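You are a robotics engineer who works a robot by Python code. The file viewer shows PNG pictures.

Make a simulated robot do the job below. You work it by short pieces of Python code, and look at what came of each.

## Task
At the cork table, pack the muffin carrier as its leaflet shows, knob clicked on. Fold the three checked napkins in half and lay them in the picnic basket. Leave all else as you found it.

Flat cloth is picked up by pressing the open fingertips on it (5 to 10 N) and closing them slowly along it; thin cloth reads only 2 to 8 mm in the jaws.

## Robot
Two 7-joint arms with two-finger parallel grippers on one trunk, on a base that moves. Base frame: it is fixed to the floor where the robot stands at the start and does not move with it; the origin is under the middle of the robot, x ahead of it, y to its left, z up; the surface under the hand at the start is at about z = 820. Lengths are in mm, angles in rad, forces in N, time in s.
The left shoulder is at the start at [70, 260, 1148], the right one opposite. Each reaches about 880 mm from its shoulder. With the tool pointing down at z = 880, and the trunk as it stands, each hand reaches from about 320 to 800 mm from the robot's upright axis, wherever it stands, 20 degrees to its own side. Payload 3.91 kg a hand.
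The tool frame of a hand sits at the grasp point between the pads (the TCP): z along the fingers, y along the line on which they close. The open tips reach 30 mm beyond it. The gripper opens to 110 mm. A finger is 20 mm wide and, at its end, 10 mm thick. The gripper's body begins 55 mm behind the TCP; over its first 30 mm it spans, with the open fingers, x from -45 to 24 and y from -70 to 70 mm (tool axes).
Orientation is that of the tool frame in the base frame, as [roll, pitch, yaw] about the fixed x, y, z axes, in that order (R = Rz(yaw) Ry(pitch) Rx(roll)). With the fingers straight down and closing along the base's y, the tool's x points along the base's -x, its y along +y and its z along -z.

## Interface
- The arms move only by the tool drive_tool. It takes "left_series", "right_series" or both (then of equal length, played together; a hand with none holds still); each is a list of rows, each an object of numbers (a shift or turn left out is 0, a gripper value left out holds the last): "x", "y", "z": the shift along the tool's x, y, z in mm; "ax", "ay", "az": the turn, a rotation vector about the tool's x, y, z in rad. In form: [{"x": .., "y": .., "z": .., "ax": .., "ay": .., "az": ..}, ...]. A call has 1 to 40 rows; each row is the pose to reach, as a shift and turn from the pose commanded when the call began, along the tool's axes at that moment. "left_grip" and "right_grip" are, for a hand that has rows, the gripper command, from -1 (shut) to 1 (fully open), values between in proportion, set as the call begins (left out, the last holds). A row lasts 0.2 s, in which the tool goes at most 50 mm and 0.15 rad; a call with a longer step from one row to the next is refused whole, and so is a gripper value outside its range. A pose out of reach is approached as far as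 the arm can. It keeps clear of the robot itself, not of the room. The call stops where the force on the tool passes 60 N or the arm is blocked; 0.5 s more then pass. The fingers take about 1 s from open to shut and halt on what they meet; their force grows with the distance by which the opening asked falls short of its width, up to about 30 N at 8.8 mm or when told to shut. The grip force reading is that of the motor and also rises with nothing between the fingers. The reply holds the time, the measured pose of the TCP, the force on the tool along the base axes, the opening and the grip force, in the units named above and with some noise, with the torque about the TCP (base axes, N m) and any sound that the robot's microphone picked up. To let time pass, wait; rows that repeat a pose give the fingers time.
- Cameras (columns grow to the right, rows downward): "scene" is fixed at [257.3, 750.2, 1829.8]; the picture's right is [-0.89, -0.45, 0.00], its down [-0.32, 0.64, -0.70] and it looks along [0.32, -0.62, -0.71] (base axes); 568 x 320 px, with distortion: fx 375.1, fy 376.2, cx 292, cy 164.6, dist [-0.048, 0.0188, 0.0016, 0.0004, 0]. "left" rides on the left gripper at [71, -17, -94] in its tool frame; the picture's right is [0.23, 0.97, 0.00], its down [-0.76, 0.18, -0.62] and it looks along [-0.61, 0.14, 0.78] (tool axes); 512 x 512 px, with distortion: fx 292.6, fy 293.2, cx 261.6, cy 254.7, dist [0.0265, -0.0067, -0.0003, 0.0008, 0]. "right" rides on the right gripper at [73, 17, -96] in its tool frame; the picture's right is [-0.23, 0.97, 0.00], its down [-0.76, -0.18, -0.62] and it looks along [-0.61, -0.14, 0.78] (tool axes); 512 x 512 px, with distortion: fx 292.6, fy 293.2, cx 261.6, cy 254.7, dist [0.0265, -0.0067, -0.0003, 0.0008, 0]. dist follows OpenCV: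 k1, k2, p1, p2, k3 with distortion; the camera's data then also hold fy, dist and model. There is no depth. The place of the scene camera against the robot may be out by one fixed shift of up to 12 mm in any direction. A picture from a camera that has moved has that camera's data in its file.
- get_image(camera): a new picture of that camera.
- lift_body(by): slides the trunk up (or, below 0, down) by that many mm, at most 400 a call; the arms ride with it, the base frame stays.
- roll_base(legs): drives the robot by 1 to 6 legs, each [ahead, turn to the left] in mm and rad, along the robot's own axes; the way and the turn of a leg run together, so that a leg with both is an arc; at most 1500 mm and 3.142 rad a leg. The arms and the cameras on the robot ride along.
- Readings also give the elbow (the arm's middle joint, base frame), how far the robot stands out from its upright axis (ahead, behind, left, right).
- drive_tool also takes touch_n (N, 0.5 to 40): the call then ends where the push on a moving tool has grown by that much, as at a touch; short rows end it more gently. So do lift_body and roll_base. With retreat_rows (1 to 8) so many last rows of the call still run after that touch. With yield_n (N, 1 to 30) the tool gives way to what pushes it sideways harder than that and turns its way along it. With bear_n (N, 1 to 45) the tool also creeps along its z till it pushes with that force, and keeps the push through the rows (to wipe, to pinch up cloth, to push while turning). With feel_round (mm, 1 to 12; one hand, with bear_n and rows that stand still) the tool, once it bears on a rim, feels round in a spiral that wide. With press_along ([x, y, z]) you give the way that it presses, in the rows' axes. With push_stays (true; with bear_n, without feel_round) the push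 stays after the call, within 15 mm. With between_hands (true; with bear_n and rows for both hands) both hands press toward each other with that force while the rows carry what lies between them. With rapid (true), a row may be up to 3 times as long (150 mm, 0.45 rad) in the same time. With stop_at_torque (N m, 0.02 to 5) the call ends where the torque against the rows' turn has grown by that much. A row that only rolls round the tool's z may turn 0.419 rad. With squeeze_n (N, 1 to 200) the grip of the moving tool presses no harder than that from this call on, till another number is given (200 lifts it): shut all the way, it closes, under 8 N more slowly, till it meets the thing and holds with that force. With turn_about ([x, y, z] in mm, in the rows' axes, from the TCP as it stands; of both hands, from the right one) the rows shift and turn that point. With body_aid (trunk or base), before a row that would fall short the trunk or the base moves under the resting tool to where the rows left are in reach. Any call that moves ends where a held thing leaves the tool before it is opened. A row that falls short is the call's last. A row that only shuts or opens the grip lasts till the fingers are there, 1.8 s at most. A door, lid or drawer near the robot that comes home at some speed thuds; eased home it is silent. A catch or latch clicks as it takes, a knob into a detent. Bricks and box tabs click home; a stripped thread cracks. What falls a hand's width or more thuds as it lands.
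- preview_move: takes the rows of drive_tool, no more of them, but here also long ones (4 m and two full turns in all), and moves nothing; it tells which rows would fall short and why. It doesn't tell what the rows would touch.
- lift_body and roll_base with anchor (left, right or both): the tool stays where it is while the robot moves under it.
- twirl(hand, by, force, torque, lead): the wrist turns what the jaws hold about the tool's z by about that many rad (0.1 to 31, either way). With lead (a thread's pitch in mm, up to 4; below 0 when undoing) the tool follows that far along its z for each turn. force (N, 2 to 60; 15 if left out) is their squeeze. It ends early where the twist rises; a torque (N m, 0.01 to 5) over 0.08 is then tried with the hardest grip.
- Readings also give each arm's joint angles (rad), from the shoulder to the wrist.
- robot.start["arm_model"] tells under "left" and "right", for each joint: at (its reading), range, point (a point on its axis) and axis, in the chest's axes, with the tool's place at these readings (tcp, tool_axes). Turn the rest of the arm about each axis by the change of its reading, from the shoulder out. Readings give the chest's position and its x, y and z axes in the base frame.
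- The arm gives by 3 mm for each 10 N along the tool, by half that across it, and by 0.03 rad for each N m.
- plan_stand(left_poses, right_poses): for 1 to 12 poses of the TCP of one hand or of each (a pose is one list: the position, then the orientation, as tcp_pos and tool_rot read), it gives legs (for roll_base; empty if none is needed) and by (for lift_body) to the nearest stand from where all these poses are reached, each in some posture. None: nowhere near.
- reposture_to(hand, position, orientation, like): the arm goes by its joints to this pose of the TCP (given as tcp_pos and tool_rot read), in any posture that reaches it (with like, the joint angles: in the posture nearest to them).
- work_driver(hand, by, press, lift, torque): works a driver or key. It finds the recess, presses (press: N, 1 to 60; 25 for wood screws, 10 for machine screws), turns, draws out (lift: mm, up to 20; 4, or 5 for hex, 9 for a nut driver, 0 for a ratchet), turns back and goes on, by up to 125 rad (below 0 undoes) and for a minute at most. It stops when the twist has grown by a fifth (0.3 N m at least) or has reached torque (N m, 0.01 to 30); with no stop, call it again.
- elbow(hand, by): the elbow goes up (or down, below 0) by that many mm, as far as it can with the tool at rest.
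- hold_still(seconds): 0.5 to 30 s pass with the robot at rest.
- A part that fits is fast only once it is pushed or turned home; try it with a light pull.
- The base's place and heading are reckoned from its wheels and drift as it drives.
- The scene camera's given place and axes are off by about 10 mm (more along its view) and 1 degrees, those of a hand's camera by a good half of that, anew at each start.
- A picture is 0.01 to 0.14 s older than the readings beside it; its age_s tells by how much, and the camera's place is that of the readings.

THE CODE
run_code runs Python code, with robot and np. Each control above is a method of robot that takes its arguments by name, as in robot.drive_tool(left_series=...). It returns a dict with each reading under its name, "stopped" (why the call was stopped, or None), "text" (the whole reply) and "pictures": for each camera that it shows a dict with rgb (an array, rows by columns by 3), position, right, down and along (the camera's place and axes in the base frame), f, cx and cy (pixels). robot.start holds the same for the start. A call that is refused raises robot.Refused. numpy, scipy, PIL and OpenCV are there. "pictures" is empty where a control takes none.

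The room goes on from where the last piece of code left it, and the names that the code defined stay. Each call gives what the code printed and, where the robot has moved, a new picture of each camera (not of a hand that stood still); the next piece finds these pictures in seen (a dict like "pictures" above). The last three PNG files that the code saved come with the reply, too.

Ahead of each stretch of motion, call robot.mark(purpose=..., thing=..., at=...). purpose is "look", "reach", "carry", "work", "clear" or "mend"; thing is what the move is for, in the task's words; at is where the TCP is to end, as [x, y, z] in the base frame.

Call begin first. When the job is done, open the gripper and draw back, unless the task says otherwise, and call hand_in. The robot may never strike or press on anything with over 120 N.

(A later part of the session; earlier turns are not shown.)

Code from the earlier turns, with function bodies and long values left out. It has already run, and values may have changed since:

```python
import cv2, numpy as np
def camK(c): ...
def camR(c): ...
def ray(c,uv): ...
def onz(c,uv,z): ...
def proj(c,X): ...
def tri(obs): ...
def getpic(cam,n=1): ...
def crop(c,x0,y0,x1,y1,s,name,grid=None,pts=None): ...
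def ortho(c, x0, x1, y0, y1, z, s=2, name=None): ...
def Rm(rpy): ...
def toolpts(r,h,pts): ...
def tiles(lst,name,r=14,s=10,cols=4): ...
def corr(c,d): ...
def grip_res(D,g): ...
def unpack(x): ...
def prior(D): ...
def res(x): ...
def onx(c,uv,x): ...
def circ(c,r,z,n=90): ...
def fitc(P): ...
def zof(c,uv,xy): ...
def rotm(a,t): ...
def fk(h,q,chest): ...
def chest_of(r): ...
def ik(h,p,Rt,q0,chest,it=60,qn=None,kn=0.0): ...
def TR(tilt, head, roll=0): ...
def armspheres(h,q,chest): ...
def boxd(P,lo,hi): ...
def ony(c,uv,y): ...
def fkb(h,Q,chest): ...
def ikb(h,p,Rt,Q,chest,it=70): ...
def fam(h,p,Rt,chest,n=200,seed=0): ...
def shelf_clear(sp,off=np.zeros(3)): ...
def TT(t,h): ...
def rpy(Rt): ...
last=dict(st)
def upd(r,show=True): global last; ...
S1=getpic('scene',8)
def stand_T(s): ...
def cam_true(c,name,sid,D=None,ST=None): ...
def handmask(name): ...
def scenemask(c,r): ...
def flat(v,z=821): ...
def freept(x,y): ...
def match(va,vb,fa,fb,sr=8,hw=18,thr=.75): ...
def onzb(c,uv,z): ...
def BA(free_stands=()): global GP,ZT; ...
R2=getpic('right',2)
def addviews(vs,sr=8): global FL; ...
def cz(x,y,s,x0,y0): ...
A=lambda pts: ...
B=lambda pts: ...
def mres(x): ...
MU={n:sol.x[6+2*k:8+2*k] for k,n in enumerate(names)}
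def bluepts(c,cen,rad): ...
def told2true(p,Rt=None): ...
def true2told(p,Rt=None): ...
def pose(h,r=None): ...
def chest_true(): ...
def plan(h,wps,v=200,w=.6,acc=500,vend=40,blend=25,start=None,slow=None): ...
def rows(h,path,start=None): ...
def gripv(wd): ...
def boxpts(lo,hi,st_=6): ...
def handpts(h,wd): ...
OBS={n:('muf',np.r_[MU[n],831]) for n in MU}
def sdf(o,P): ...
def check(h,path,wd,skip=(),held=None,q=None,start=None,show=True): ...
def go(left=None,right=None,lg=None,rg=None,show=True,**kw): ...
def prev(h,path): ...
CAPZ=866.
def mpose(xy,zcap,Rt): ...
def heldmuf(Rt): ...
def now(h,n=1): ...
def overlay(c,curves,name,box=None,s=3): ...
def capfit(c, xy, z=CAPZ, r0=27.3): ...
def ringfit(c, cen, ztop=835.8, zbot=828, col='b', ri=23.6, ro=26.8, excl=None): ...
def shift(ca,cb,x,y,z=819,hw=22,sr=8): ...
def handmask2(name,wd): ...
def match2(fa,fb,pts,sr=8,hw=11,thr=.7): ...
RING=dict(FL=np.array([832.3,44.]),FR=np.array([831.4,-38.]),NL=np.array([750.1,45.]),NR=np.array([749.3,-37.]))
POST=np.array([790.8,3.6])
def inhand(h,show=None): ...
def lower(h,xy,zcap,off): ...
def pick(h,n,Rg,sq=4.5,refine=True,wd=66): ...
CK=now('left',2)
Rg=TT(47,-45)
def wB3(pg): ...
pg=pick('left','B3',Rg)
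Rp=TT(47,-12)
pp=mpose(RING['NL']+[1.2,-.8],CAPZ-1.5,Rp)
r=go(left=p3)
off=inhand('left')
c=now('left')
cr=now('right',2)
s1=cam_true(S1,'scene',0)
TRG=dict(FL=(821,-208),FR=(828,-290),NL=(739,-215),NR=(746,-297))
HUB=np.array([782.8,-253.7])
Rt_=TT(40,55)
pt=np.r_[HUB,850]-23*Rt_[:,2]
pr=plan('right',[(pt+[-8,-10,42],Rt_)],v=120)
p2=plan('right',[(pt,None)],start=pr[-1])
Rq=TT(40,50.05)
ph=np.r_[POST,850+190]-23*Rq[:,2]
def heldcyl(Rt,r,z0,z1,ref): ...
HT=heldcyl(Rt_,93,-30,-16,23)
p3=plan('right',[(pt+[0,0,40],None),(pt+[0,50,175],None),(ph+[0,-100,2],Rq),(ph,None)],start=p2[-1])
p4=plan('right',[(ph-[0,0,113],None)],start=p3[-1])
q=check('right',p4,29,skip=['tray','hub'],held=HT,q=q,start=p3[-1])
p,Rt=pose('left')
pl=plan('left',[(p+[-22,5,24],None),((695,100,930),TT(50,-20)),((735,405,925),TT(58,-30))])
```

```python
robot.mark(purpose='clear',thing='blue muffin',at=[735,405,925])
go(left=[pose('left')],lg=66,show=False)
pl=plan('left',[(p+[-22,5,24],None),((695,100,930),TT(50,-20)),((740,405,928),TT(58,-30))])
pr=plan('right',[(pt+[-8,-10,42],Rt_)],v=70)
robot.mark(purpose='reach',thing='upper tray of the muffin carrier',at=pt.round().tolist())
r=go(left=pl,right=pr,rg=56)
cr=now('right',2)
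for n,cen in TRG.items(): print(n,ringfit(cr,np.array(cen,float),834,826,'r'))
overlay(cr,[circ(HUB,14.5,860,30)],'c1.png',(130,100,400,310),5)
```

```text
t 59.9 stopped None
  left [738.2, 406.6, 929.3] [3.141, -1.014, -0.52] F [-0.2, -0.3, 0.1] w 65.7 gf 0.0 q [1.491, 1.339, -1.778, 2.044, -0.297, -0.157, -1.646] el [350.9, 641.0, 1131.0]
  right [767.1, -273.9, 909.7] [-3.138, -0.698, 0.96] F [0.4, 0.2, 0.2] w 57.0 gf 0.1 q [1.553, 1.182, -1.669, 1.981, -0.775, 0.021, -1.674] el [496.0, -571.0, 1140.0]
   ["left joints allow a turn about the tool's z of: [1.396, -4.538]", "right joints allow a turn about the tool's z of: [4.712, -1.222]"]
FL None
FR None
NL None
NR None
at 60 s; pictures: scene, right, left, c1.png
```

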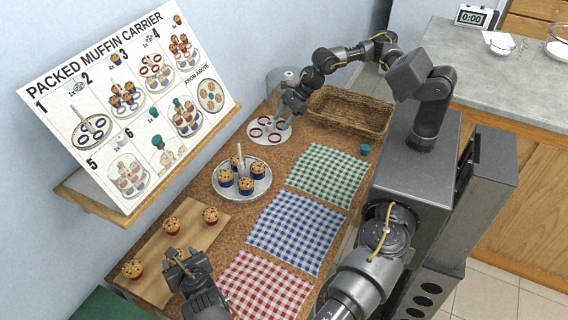

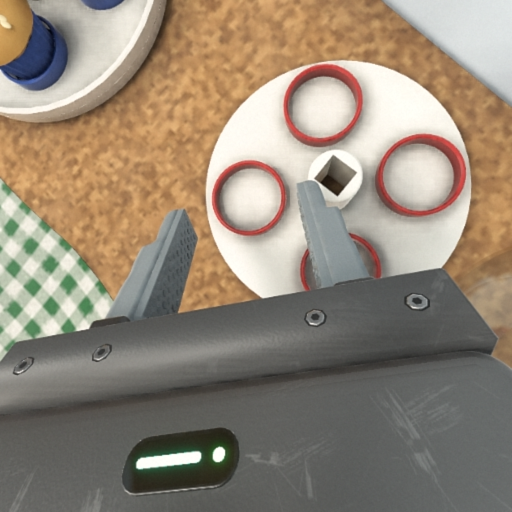

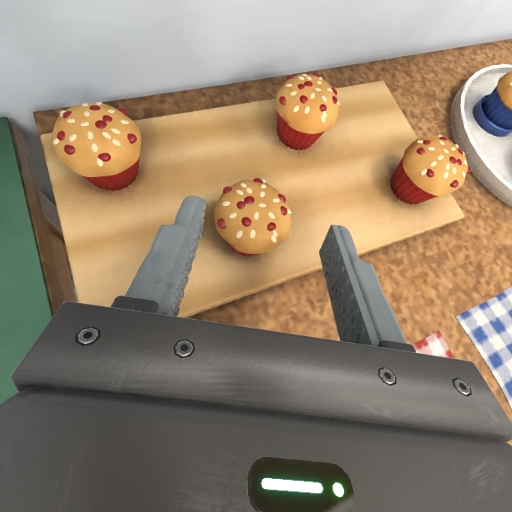

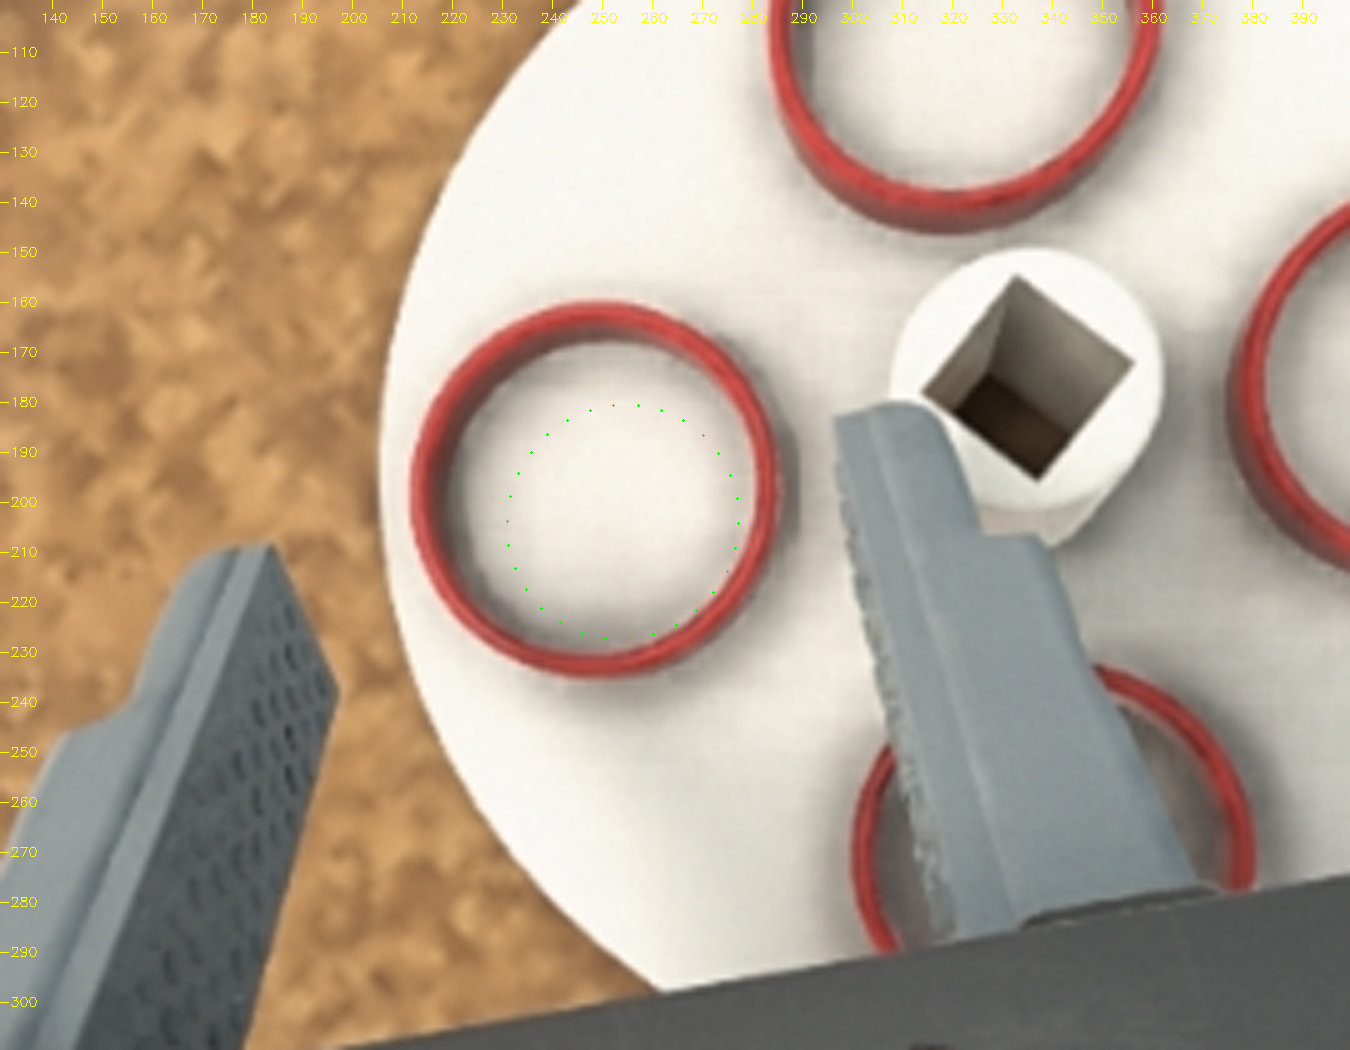

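```python
S3=getpic('scene',6); s3=cam_true(S3,'scene',0)
sq=[onz(cr,uv,860)[:2] for uv in[(332.7,154.3),(356,172.2),(337,196),(313.7,177.7)]]; print(np.array(sq),np.mean(sq,0))
print(tri([(cr,(334.9,175)),(s3,(267,123.5))]))
H0=np.mean(sq,0)
fits={}
for n,a in dict(FL=45,FR=-45,NL=135,NR=-135).items():
    f=ringfit(cr,H0+58.3*np.array([np.cos(np.radians(a+4)),np.sin(np.radians(a+4))]),834,826,'r'); fits[n]=f; print(n,f)
a=ortho(s3,370,980,-700,540,821,1.3,'o1.png')
crop(S3,235,58,335,158,11,'c1.png',5)
```

```text
[[ 836.186 -268.211]
 [ 837.374 -285.63 ]
 [ 819.98  -287.295]
 [ 818.749 -269.575]] [ 828.072 -277.678]
(array([ 833.612, -275.957,  851.495]), [array([ 2.5, -4.5]), array([0.7, 0.3])])
FL [ 865.57 -233.56   24.01   26.2    53.      0.18]
FR [ 872.31 -315.21   23.99   26.21   57.      0.17]
NL [ 784.06 -240.     24.19   26.43   62.      0.14]
NR [ 790.96 -321.98   24.38   26.43   35.      0.27]
at 60 s; pictures: o1.png, c1.png
```

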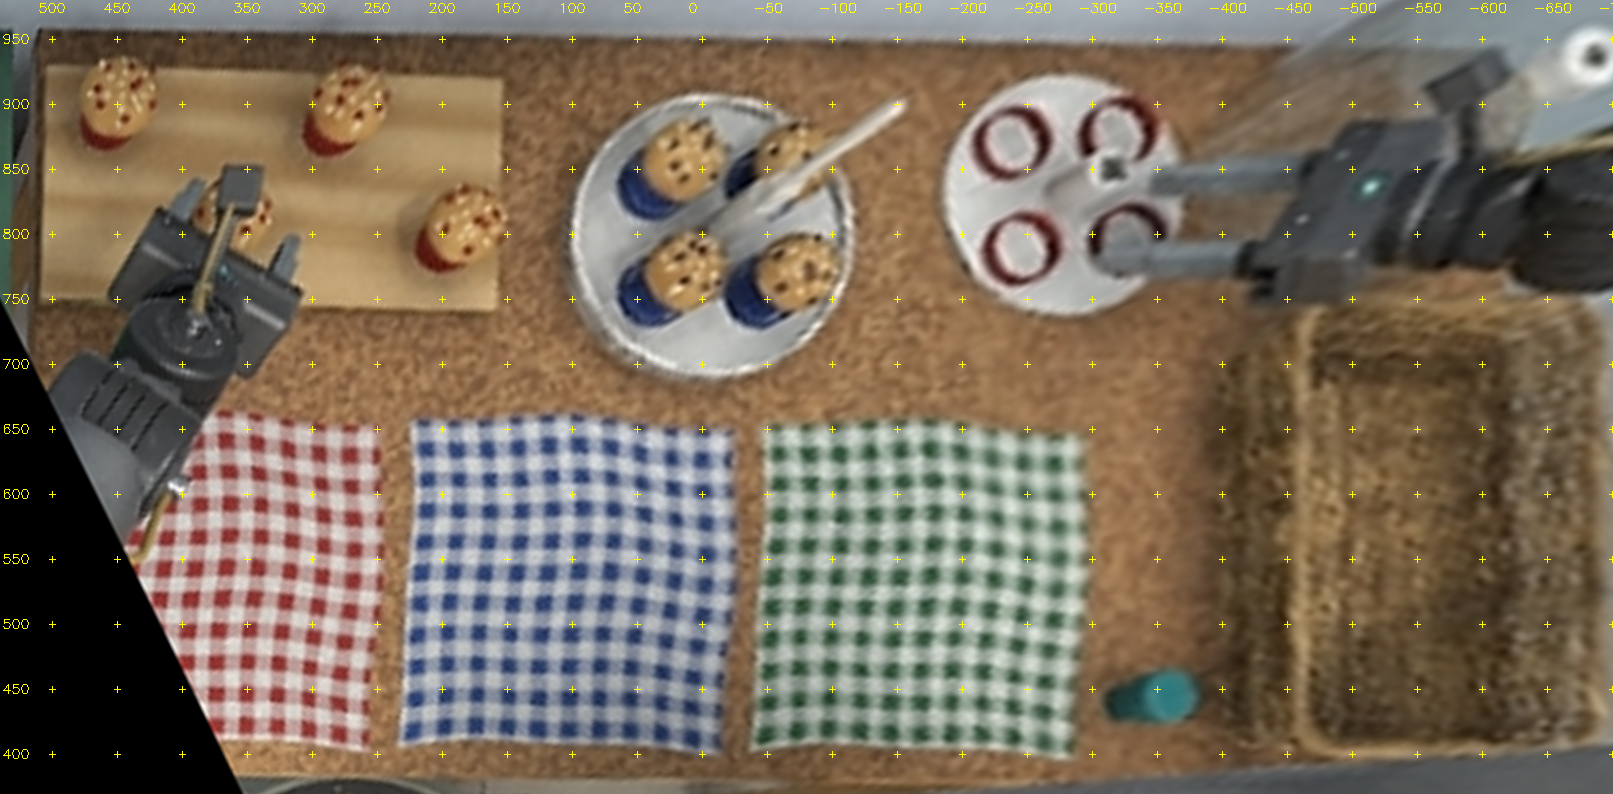

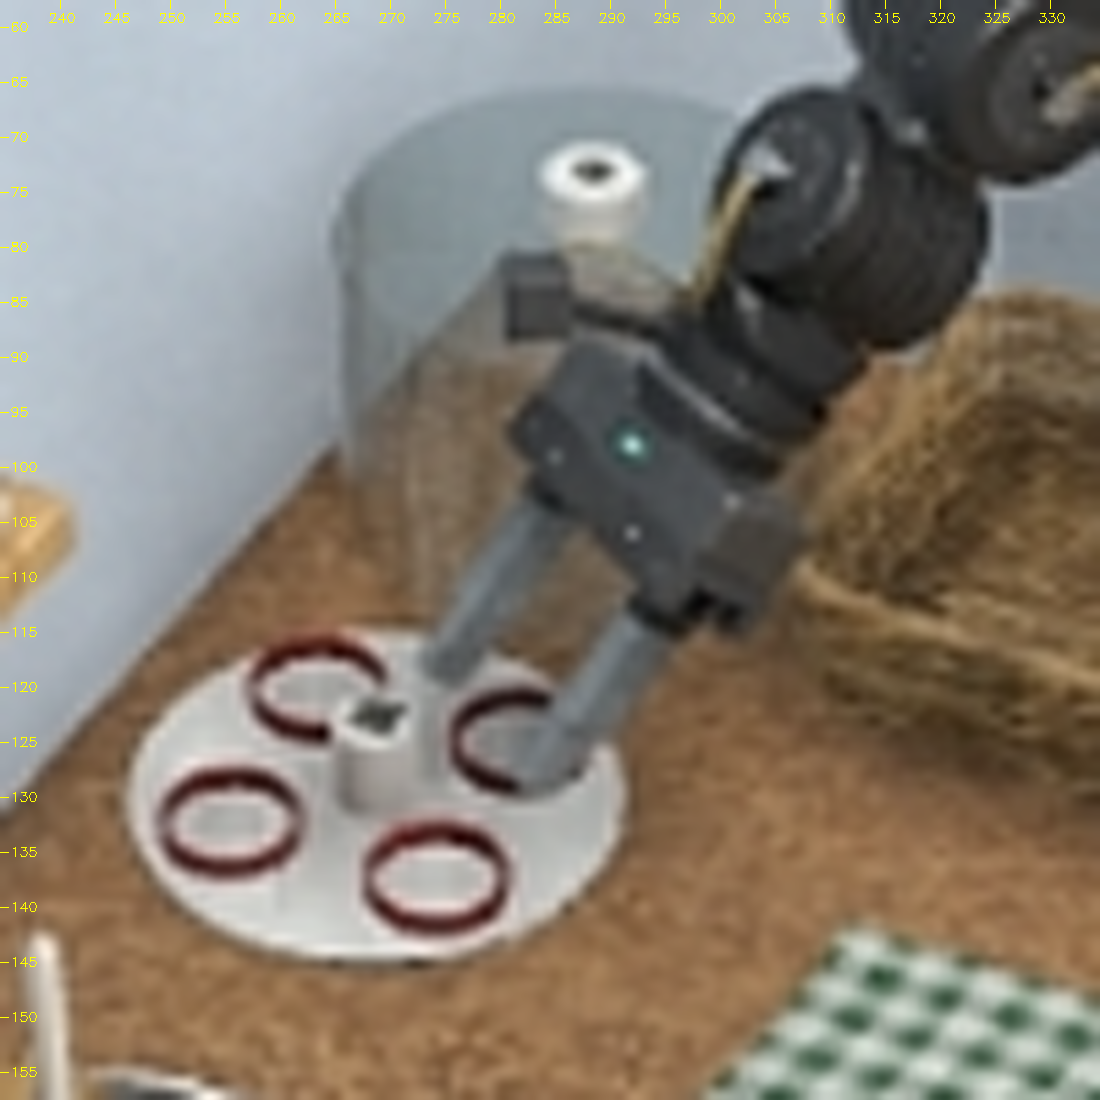

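```python
HUB=np.array([828.2,-277.7]); OBS['tray']=('cyl',HUB,94,820,834); OBS['hub']=('cyl',HUB,14.5,820,860)
for he in (30,40,50):
    print('==',he)
    Rt_=TT(40,he); pt=np.r_[HUB,850]-23*Rt_[:,2]; hd=np.array([np.cos(np.radians(he)),np.sin(np.radians(he)),0])
    p2=plan('right',[(pt-8*hd+[0,0,38],Rt_),(pt,None)],v=110,vend=25); q=check('right',p2,56)
    Rq=TT(40,he-5.35); ph=np.r_[POST,850+190]-23*Rq[:,2]
    HT=heldcyl(Rt_,93,-30,-16,23)
    p3=plan('right',[(pt+[0,0,40],None),(pt+[-15,50,175],None),(ph+[0,-100,2],Rq),(ph,None)],start=p2[-1]); q=check('right',p3,29,skip=['tray','hub'],held=HT,q=q,start=p2[-1])
    p4=plan('right',[(ph-[0,0,113],None)],start=p3[-1]); q=check('right',p4,29,skip=['tray','hub'],held=HT,q=q,start=p3[-1])
```

```text
== 30
right 7 rows; ikerr 0.1 margin 0.53 q [ 1.46  1.08 -1.69  1.92 -0.7  -0.33 -1.36] | hand-tray 4@6, hand-hub 13@5, hand-table 18@6, hand-dome 26@6, hand-basket 38@6, arm-dome 41@6
right 13 rows; ikerr 0.1 margin 0.13 q [ 1.94  0.3  -1.6   1.98 -1.33 -0.32 -0.25] | held-table 5@0, held-dome 9@0, held-post 10@9, hand-table 24@0, hand-dome 26@0, hand-shelf 27@12, hand-post 28@12, held-shelf 39@0
right 5 rows; ikerr 0.1 margin 0.14 q [ 1.73  0.29 -1.72  1.99 -1.23 -0.58 -0.29] | hand-post 8@2, hand-postfoot 20@4, held-mNR 26@4, held-mNL 26@4, held-mFL 27@4, hand-shelf 27@0, held-mFR 28@4, hand-mNL 41@4
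== 40
right 5 rows; ikerr 0.1 margin 0.54 q [ 1.46  1.1  -1.69  1.85 -0.67 -0.16 -1.55] | hand-tray 4@4, hand-dome 9@3, hand-hub 13@3, hand-table 18@4, arm-dome 24@4, hand-basket 40@4
right 13 rows; ikerr 0.1 margin 0.24 q [ 1.91  0.38 -1.58  1.98 -1.22 -0.28 -0.5 ] | held-table 5@0, held-dome 9@0, hand-dome 10@0, held-post 10@9, hand-table 24@0, arm-dome 26@0, hand-post 28@12, hand-shelf 28@12
right 5 rows; ikerr 0.1 margin 0.25 q [ 1.69  0.39 -1.68  1.99 -1.09 -0.53 -0.6 ] | hand-post 8@1, hand-postfoot 20@4, held-mNR 26@4, held-mNL 26@4, held-mFL 27@4, held-mFR 28@4, hand-shelf 28@0, hand-mNL 40@4
== 50
right 5 rows; ikerr 0.1 margin 0.55 q [ 1.47  1.09 -1.7   1.77 -0.68  0.02 -1.73] | hand-dome -5@3, hand-tray 4@4, arm-dome 8@4, hand-hub 13@3, hand-table 18@4, hand-basket 40@4
right 13 rows; ikerr 0.1 margin 0.34 q [ 1.87  0.45 -1.56  1.96 -1.12 -0.21 -0.75] | hand-dome -4@0, held-table 5@0, held-dome 9@0, held-post 10@9, arm-dome 10@0, hand-table 24@0, hand-shelf 28@12, hand-post 28@12
right 5 rows; ikerr 0.1 margin 0.35 q [ 1.65  0.46 -1.66  1.97 -0.98 -0.43 -0.88] | hand-post 8@1, hand-postfoot 20@4, held-mNR 26@4, held-mNL 26@4, held-mFL 27@4, held-mFR 28@4, hand-shelf 28@0, hand-mNL 41@4
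at 60 s; pictures: none, as the robot has not moved
```

```python
he=32; Rt_=TT(40,he); pt=np.r_[HUB,850]-23*Rt_[:,2]; hd=np.array([np.cos(np.radians(he)),np.sin(np.radians(he)),0])
p2=plan('right',[(pt-8*hd+[0,0,38],Rt_),(pt,None)],v=110,vend=25); q=check('right',p2,56)
robot.mark(purpose='reach',thing='upper tray of the muffin carrier',at=pt.round().tolist())
go(right=p2,show=False)
cr=now('right'); print([ringfit(cr,fits[n][:2],834,826,'r') for n in fits])
f=ringfit(cr,fits['FL'][:2],834,826,'r'); assert f is not None and np.linalg.norm(f[:2]-fits['FL'][:2])<3
go(right=[p2[-1]]*2,rg=0,squeeze_n=25)
cr=now('right'); overlay(cr,[circ(HUB,14.5,860,30)],'c1.png',(110,60,400,310),5)
```

```text
right 6 rows; ikerr 0.1 margin 0.53 q [ 1.46  1.09 -1.69  1.91 -0.69 -0.3  -1.4 ] | hand-tray 4@5, hand-hub 13@4, hand-table 18@5, hand-dome 23@5, hand-basket 38@5, arm-dome 38@5
[array([ 865.36, -233.14,   24.  ,   26.14,   37.  ,    0.18]), array([ 872.1 , -314.68,   24.07,   26.32,   51.  ,    0.14]), array([ 783.74, -239.85,   24.3 ,   25.55,   28.  ,    0.29]), array([ 789.89, -321.98,   24.55,   27.12,   22.  ,    0.08])]
t 62.3 stopped None
  left [738.1, 406.3, 929.1] [3.142, -1.012, -0.518] F [-0.4, -0.3, 0.0] w 65.7 gf 0.0 q [1.491, 1.339, -1.778, 2.046, -0.297, -0.161, -1.644] el [351.0, 641.0, 1130.0]
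  right [816.8, -284.3, 868.4] [3.138, -0.698, 0.565] F [0.4, 0.1, 0.3] w 33.1 gf 0.0 q [1.473, 1.089, -1.709, 1.911, -0.684, -0.298, -1.396] el [524.0, -552.0, 1122.0]
   ["right joints allow a turn about the tool's z of: [4.363, -1.571]"]
at 62 s; pictures: scene, right, c1.png
```

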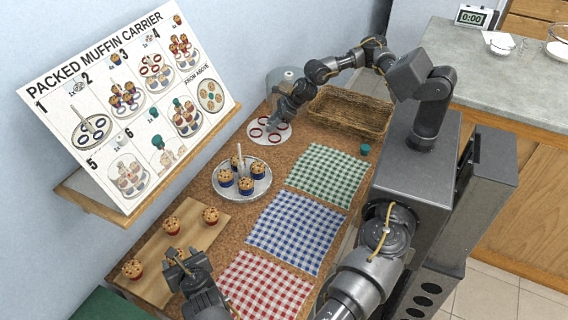

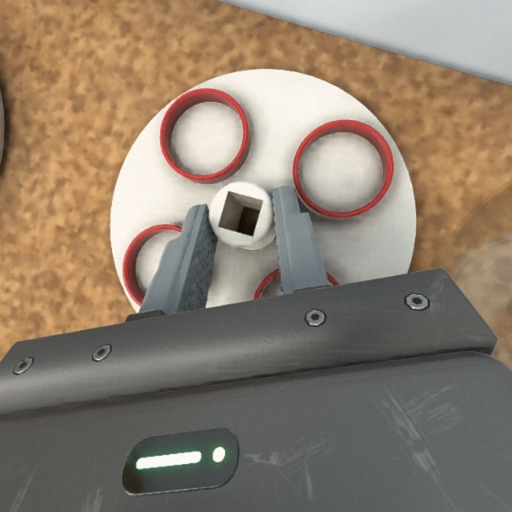

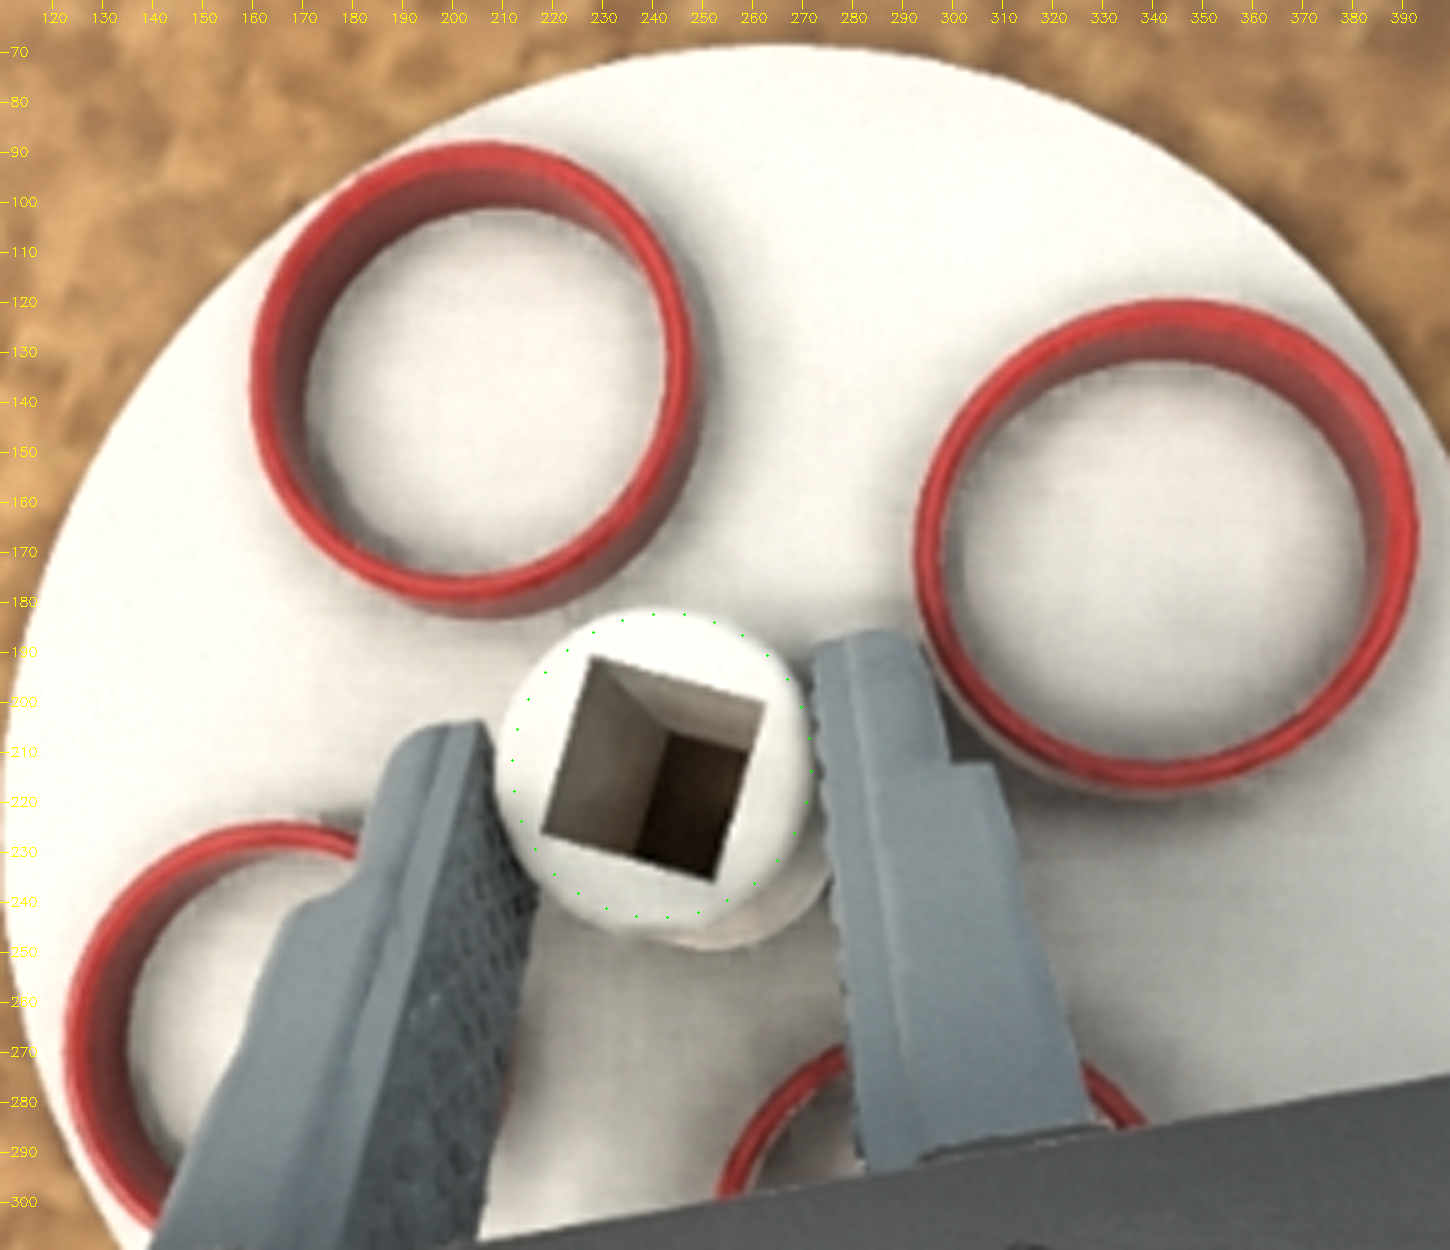

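```python
cr=now('right',2); TG=cr
fl_=ringfit(cr,fits['FL'][:2],834,826,'r'); fr_=ringfit(cr,fits['FR'][:2],834,826,'r'); print(fl_,fr_)
d=fl_[:2]-fr_[:2]; yaw=np.degrees(np.arctan2(-d[0],d[1])); print('yaw',yaw)
sq=np.array([onz(cr,uv,860)[:2] for uv in[(227.6,190.5),(262.5,200),(252.4,236.2),(217.6,225.8)]]); print(sq,sq.mean(0))
p,Rt=pose('right'); HOLE_T=Rt.T@(np.r_[sq.mean(0),860]-p); UP_T=Rt.T@[0,0,1]; print(HOLE_T)
Rq=rotm([0,0,1],np.radians(-.65-yaw))@Rt; ph=np.r_[POST,860+190]-Rq@HOLE_T
HT=heldcyl(Rt,93,-30,-16,23)
p3=plan('right',[(p+[-2,3,40],None),(p+[-15,55,175],None),(ph+[0,-100,2],Rq),(ph,None)],v=180); q=check('right',p3,29,skip=['tray','hub'],held=HT)
robot.mark(purpose='carry',thing='upper tray of the muffin carrier',at=(ph-[0,0,113]).round().tolist())
go(right=p3); del OBS['tray'],OBS['hub']
cr=now('right',2); p,Rt=pose('right')
overlay(cr,[np.r_[POST,1000][None],circ(POST,5,992,12),(p+Rt@HOLE_T)[None]],'c1.png',(170,150,320,280),9)
```

```text
[ 865.04 -232.65   23.98   26.05   38.      0.17] [ 871.93 -314.25   23.99   26.14   69.      0.2 ]
yaw 4.8263939923739665
[[ 835.904 -267.535]
 [ 837.348 -285.104]
 [ 819.703 -286.773]
 [ 818.396 -269.071]] [ 827.838 -277.121]
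[ 6.101 -1.125 16.079]
right 13 rows; ikerr 0.1 margin 0.16 q [ 1.94  0.32 -1.61  1.98 -1.3  -0.31 -0.3 ] | held-table 7@0, held-dome 9@0, held-post 11@9, hand-dome 23@0, hand-table 25@0, hand-shelf 28@12, hand-post 28@12, held-shelf 39@0
t 65.5 stopped None
  left [738.3, 406.5, 928.9] [3.142, -1.012, -0.518] F [-0.6, -0.4, -0.1] w 65.7 gf 0.1 q [1.489, 1.337, -1.78, 2.044, -0.293, -0.161, -1.646] el [351.0, 641.0, 1131.0]
  right [777.8, -2.8, 1059.0] [-3.14, -0.695, 0.464] F [0.6, 0.0, -1.1] w 31.2 gf 23.3 q [2.025, 0.314, -1.728, 1.99, -1.192, -0.283, -0.272] el [640.0, -309.0, 1305.0]
   ["right joints allow a turn about the tool's z of: [3.316, -2.793]"]
at 65 s; pictures: scene, right, c1.png
```

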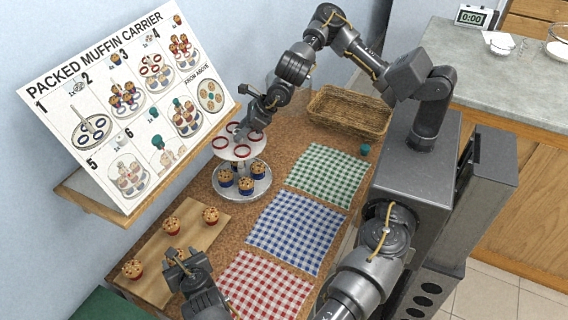

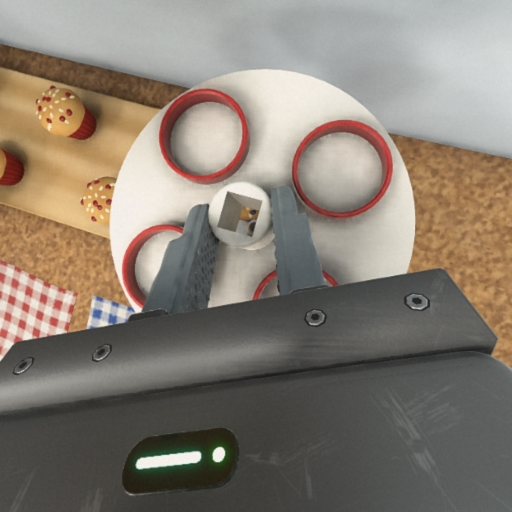

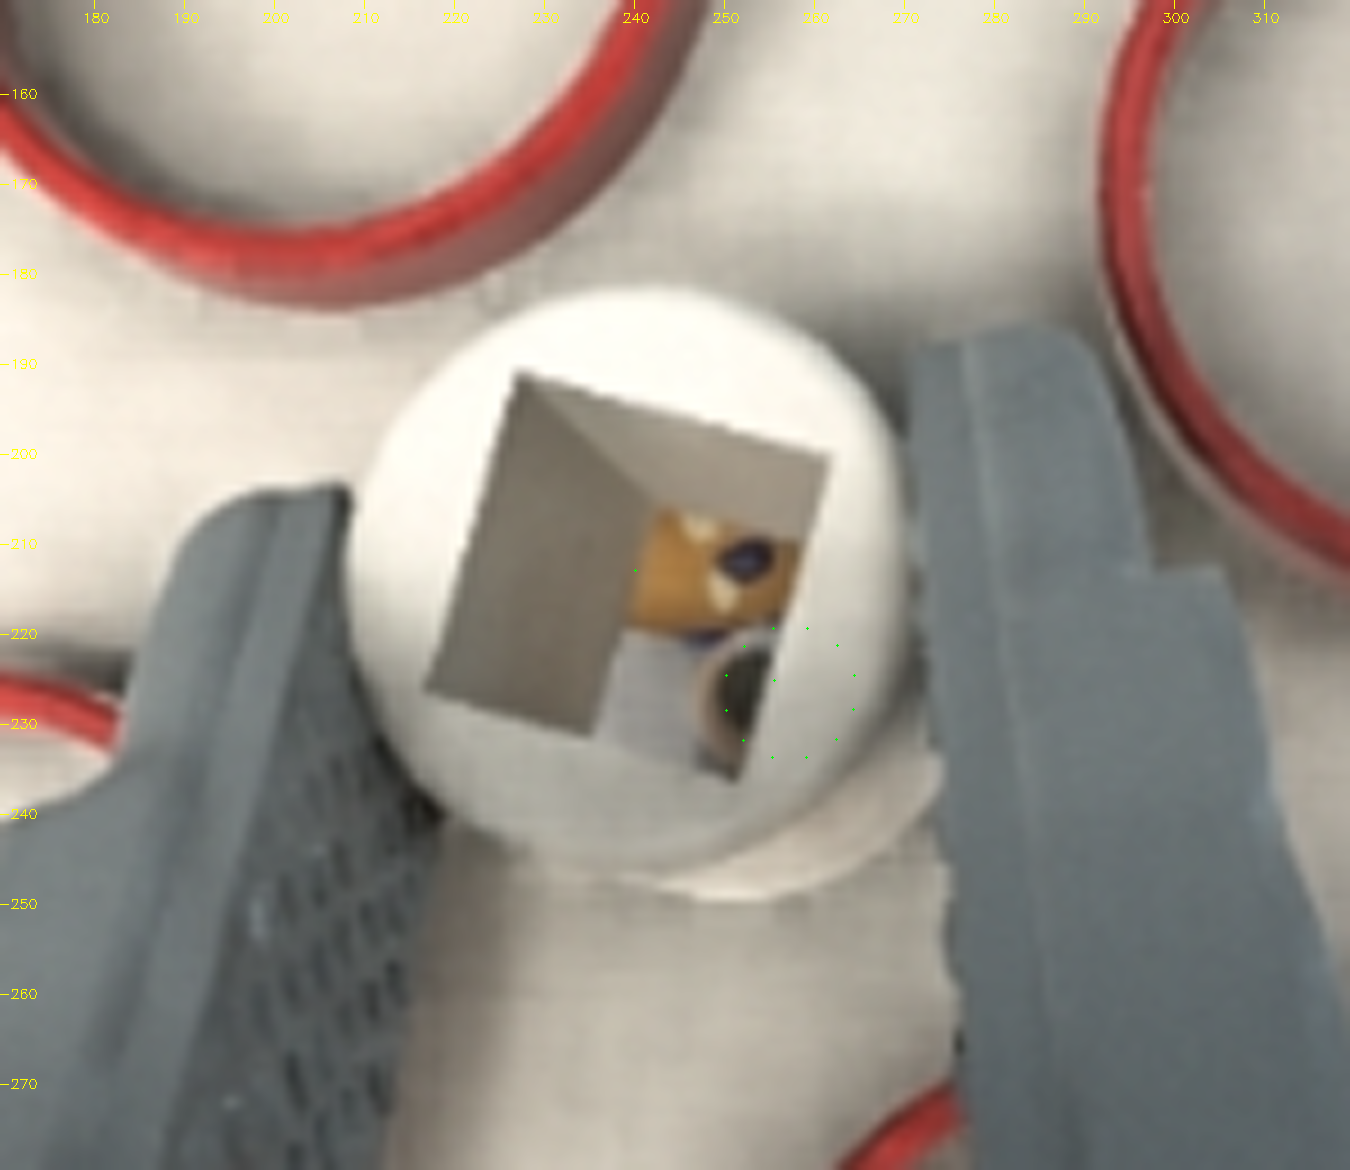

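```python
tip=onz(cr,(255.8,227.8),998); print(tip, p+Rt@HOLE_T)
PT=(tip[:2]+POST)/2
tg=np.r_[PT,860+75]-Rt@HOLE_T
p4=plan('right',[(np.r_[tg[:2],p[2]-6],None),(tg-[0,0,4],None)],v=100,blend=4)
r=go(right=p4,touch_n=5); print(pose('right')[0]-tg)
```

```text
[789.26    3.284 998.   ] [ 790.72     3.323 1050.559]
t 70.6 stopped None
  left [738.2, 406.4, 929.1] [3.142, -1.012, -0.518] F [-0.6, -0.4, -0.2] w 65.7 gf 0.0 q [1.489, 1.339, -1.78, 2.044, -0.295, -0.161, -1.646] el [351.0, 641.0, 1131.0]
  right [777.3, -2.6, 940.4] [-3.142, -0.698, 0.466] F [0.5, 0.5, 0.9] w 31.2 gf 23.3 q [1.796, 0.295, -1.848, 1.998, -1.084, -0.56, -0.323] el [668.0, -301.0, 1222.0]
   ["right joints allow a turn about the tool's z of: [3.316, -2.793]"]
[ 0.191  0.083 -3.041]
at 71 s; pictures: scene, right
```

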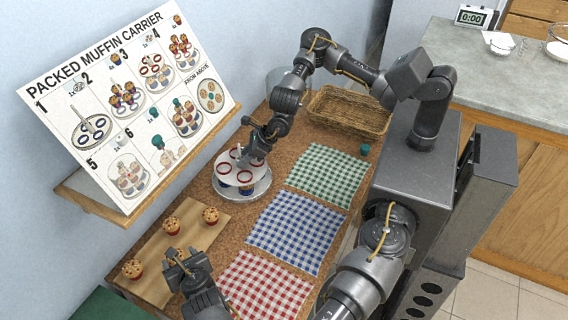

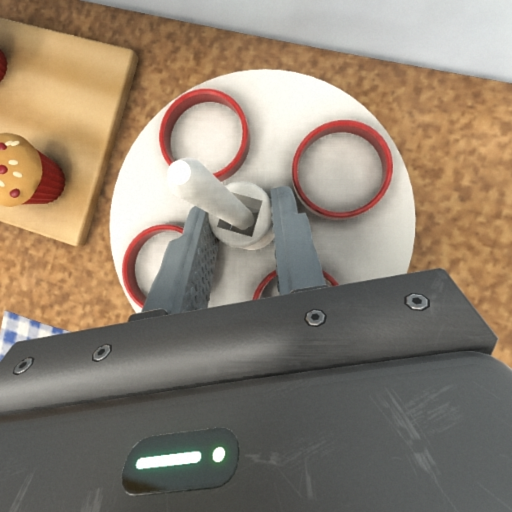

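```python
p,Rt=pose('right')
robot.mark(purpose='work',thing='upper tray of the muffin carrier',at=(p-[0,0,2]).round().tolist())
r=go(right=[(p-[0,0,k],Rt) for k in(2,4,6)],touch_n=4); print(pose('right')[0]-p)
cr=now('right',2); p,Rt=pose('right'); print('hole top',p+Rt@HOLE_T)
print('tip',tri([(cr,(181,172)),(cam_true(R2,'right',1),(385,84)),(s1,(238.3,142.6))]))
crop(cr,140,130,300,270,8,'c1.png',10)
```

```text
t 71.6 stopped stopped in row 2 (right hand): the force on the tool changed by as much as was asked; the commanded pose now lies on the row's line, as far along as the tool got
  left [737.9, 406.3, 929.1] [3.142, -1.012, -0.518] F [-0.5, -0.5, -0.1] w 65.7 gf 0.0 q [1.489, 1.337, -1.78, 2.044, -0.295, -0.161, -1.644] el [351.0, 641.0, 1131.0]
  right [777.0, -2.4, 940.3] [-3.142, -0.698, 0.466] F [0.0, -0.1, 0.9] w 31.2 gf 23.8 q [1.796, 0.295, -1.847, 1.998, -1.086, -0.56, -0.323] el [668.0, -301.0, 1221.0]
   ["right joints allow a turn about the tool's z of: [3.316, -2.793]", "stopped in row 2 (right hand): the force on the tool changed by as much as was asked; the commanded pose now lies on the row's line, as far along as the tool got"]
[-0.299  0.201 -0.1  ]
hole top [789.945   3.735 931.903]
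tip (array([ 789.354,    3.906, 1001.385]), [array([-0.6, -3.8]), array([ 0.6, -0.8]), array([0.3, 0.2])])
at 72 s; pictures: scene, c1.png
```

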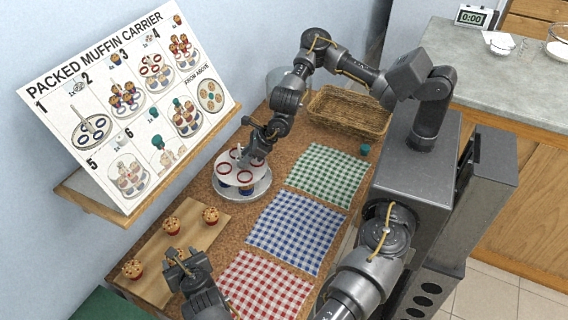

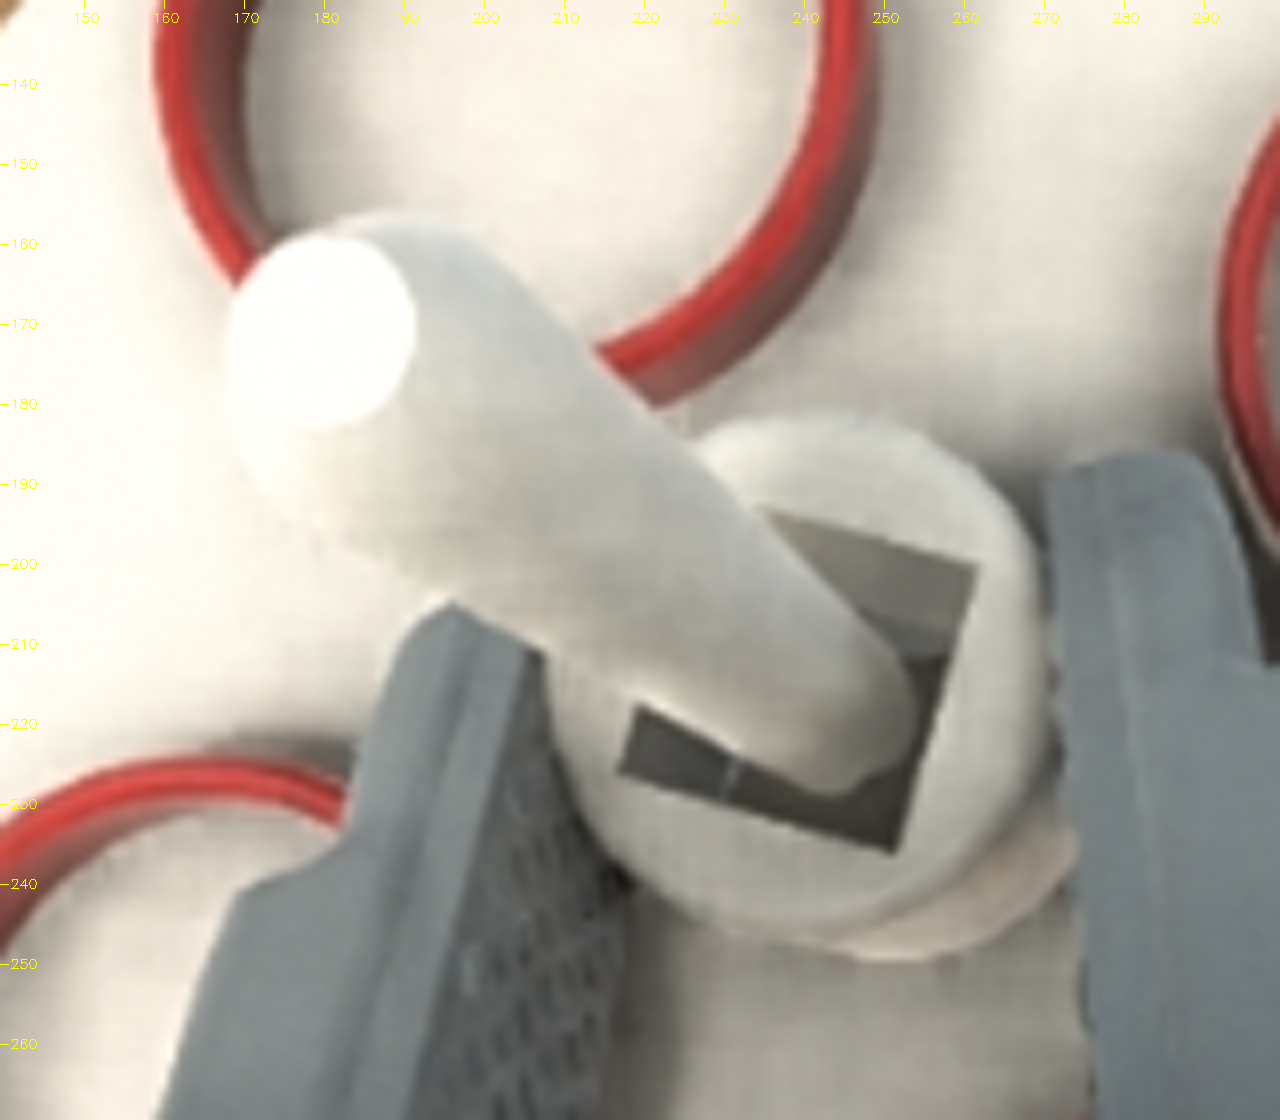

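```python
print([ringfit(cr,RING[n],906,898,'r') for n in RING])
OBS['tray']=('cyl',POST,94,891,906); OBS['hub']=('cyl',POST,15.5,890,932)
UPZ=930.5
p,Rt=pose('right'); hd=Rt[:,2]*[1,1,0]; hd/=np.linalg.norm(hd)
Rg=TT(45,45); pg=mpose(MU['R2'],CAPZ,Rg)
pr=plan('right',[(p-25*hd+[0,0,8],None),((700,10,955),None),((705,130,945),Rg),(pg+[-24,-24,48],Rg)],v=170); q=check('right',pr,66)
p2=plan('right',[(pg+[-5,-5,22],None),(pg,None)],start=pr[-1]); q=check('right',p2,66,skip=['R2'],q=q,start=pr[-1])
Rp=TT(45,88); pp=mpose(RING['FR'],UPZ,Rp)
def wR2(pg): return [(pg+[0,0,25],None),(mpose((740,165),950,Rg),None),(mpose((715,30),965,Rg),None),(mpose((750,-72),965,TT(45,70)),TT(45,70)),(mpose((825,-58),960,Rp),Rp),(pp+[0,0,20],None)]
p3=plan('right',wR2(pg),start=p2[-1]); q=check('right',p3,52,skip=['R2','board'],held=heldmuf(Rg),q=q,start=p2[-1])
p4=plan('right',[(pp,None)],start=p3[-1]); q=check('right',p4,66,q=q,start=p3[-1])
```

```text
[array([831.13,  44.1 ,  23.85,  26.09,  31.  ,   0.13]), array([830.2 , -37.52,  24.03,  26.07,  63.  ,   0.19]), None, array([747.08, -36.76,  24.88,  27.3 ,  16.  ,   0.1 ])]
right 10 rows; ikerr 0.1 margin 0.22 q [ 1.68 -0.02 -1.8   1.7  -0.86 -0.56 -0.69] | hand-tray 6@0, hand-hub 14@1, hand-post 25@1, hand-postfoot 26@0, hand-mNL 31@0, arm-shelf 32@9, hand-R2 33@9, hand-mFR 37@0
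right 4 rows; ikerr 0.1 margin 0.33 q [ 1.59 -0.08 -1.86  1.51 -0.72 -0.54 -0.85] | hand-tray 19@3, hand-board 19@3, hand-table 30@3, arm-shelf 32@0
right 15 rows; ikerr 0.1 margin 0.28 q [ 1.68  0.58 -1.75  1.52 -0.72  0.44 -1.89] | held-tray 9@14, held-table 17@0, hand-hub 19@14, held-hub 20@14, hand-post 20@14, hand-tray 21@0, held-post 25@14, arm-shelf 27@2
right 2 rows; ikerr 0.0 margin 0.75 q [ 1.65  0.58 -1.76  1.51 -0.69  0.42 -1.91] | hand-tray 9@1, hand-hub 9@1, hand-post 20@0, hand-postfoot 32@1, hand-mFR 41@1, hand-mNR 43@1
at 72 s; pictures: none, as the robot has not moved
```

```python
robot.mark(purpose='clear',thing='upper tray of the muffin carrier',at=[700,10,955])
go(right=[pose('right')],rg=66,show=False)
robot.mark(purpose='reach',thing='red muffin',at=pg.round().tolist())
r=go(right=pr,show=False); assert r['stopped'] is None
c=now('right'); f,_=capfit(c,MU['R2']); print(f,MU['R2'])
overlay(c,[circ(f[:2],f[2],CAPZ,50)],'c1.png',(60,0,512,320),3)
assert np.linalg.norm(f[:2]-MU['R2'])<4 and 26<f[2]<29.5
pg=pick('right','R2',Rg)
RUP=dict(FL=np.array([831.2,44.1]),FR=np.array([830.3,-37.6]),NL=np.array([749.2,45.]),NR=np.array([748.3,-36.8]))
pp=mpose(RUP['FR'],UPZ,Rp)
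p3=plan('right',wR2(pg)); check('right',p3,52,skip=['board'],held=heldmuf(Rg))
assert 40<last['right_grip_width']<56
robot.mark(purpose='carry',thing='red muffin',at=pp.round().tolist())
r=go(right=p3); assert r['stopped'] is None
off=inhand('right')
c=now('right'); print([ringfit(c,RUP[n],906,898,'r') for n in RUP]); overlay(c,[circ(RUP[n],25.2,906,50) for n in RUP],'c2.png',(0,0,512,320),3)
```

```text
[781.767 208.087  28.068] [784.699 207.522]
cap [781.823 207.844  28.012] delta [-2.876  0.322]
right 4 rows; ikerr 0.1 margin 0.32 q [ 1.6  -0.08 -1.89  1.52 -0.71 -0.54 -0.82] | hand-tray 19@3, hand-board 19@3, hand-table 30@3, arm-shelf 32@0
grip 52.4 3.4 [-0.1, 0.4, 0.2]
right 15 rows; ikerr 0.1 margin 0.28 q [ 1.69  0.58 -1.77  1.53 -0.7   0.44 -1.88] | held-tray 10@14, held-table 17@0, hand-hub 19@14, held-hub 19@14, hand-post 20@14, hand-tray 22@0, held-post 24@14, arm-shelf 29@2
t 81.5 stopped None
  left [738.0, 406.1, 929.3] [3.142, -1.012, -0.518] F [-0.5, -0.3, -0.2] w 65.7 gf 0.1 q [1.494, 1.339, -1.778, 2.046, -0.3, -0.161, -1.641] el [351.0, 641.0, 1130.0]
  right [830.4, -49.5, 963.2] [-3.142, -0.789, 1.541] F [0.3, 0.3, 0.0] w 50.9 gf 2.7 q [1.7, 0.579, -1.784, 1.529, -0.682, 0.447, -1.873] el [644.0, -404.0, 1182.0]
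   ["right joints allow a turn about the tool's z of: [5.236, -1.396]"]
in hand: ahead 1.5 r 28.9
[array([832.38,  43.05,  23.94,  26.18,  34.  ,   0.23]), None, array([750.76,  44.05,  24.17,  26.05,  38.  ,   0.29]), None]
at 81 s; pictures: scene, right, c1.png, c2.png
```

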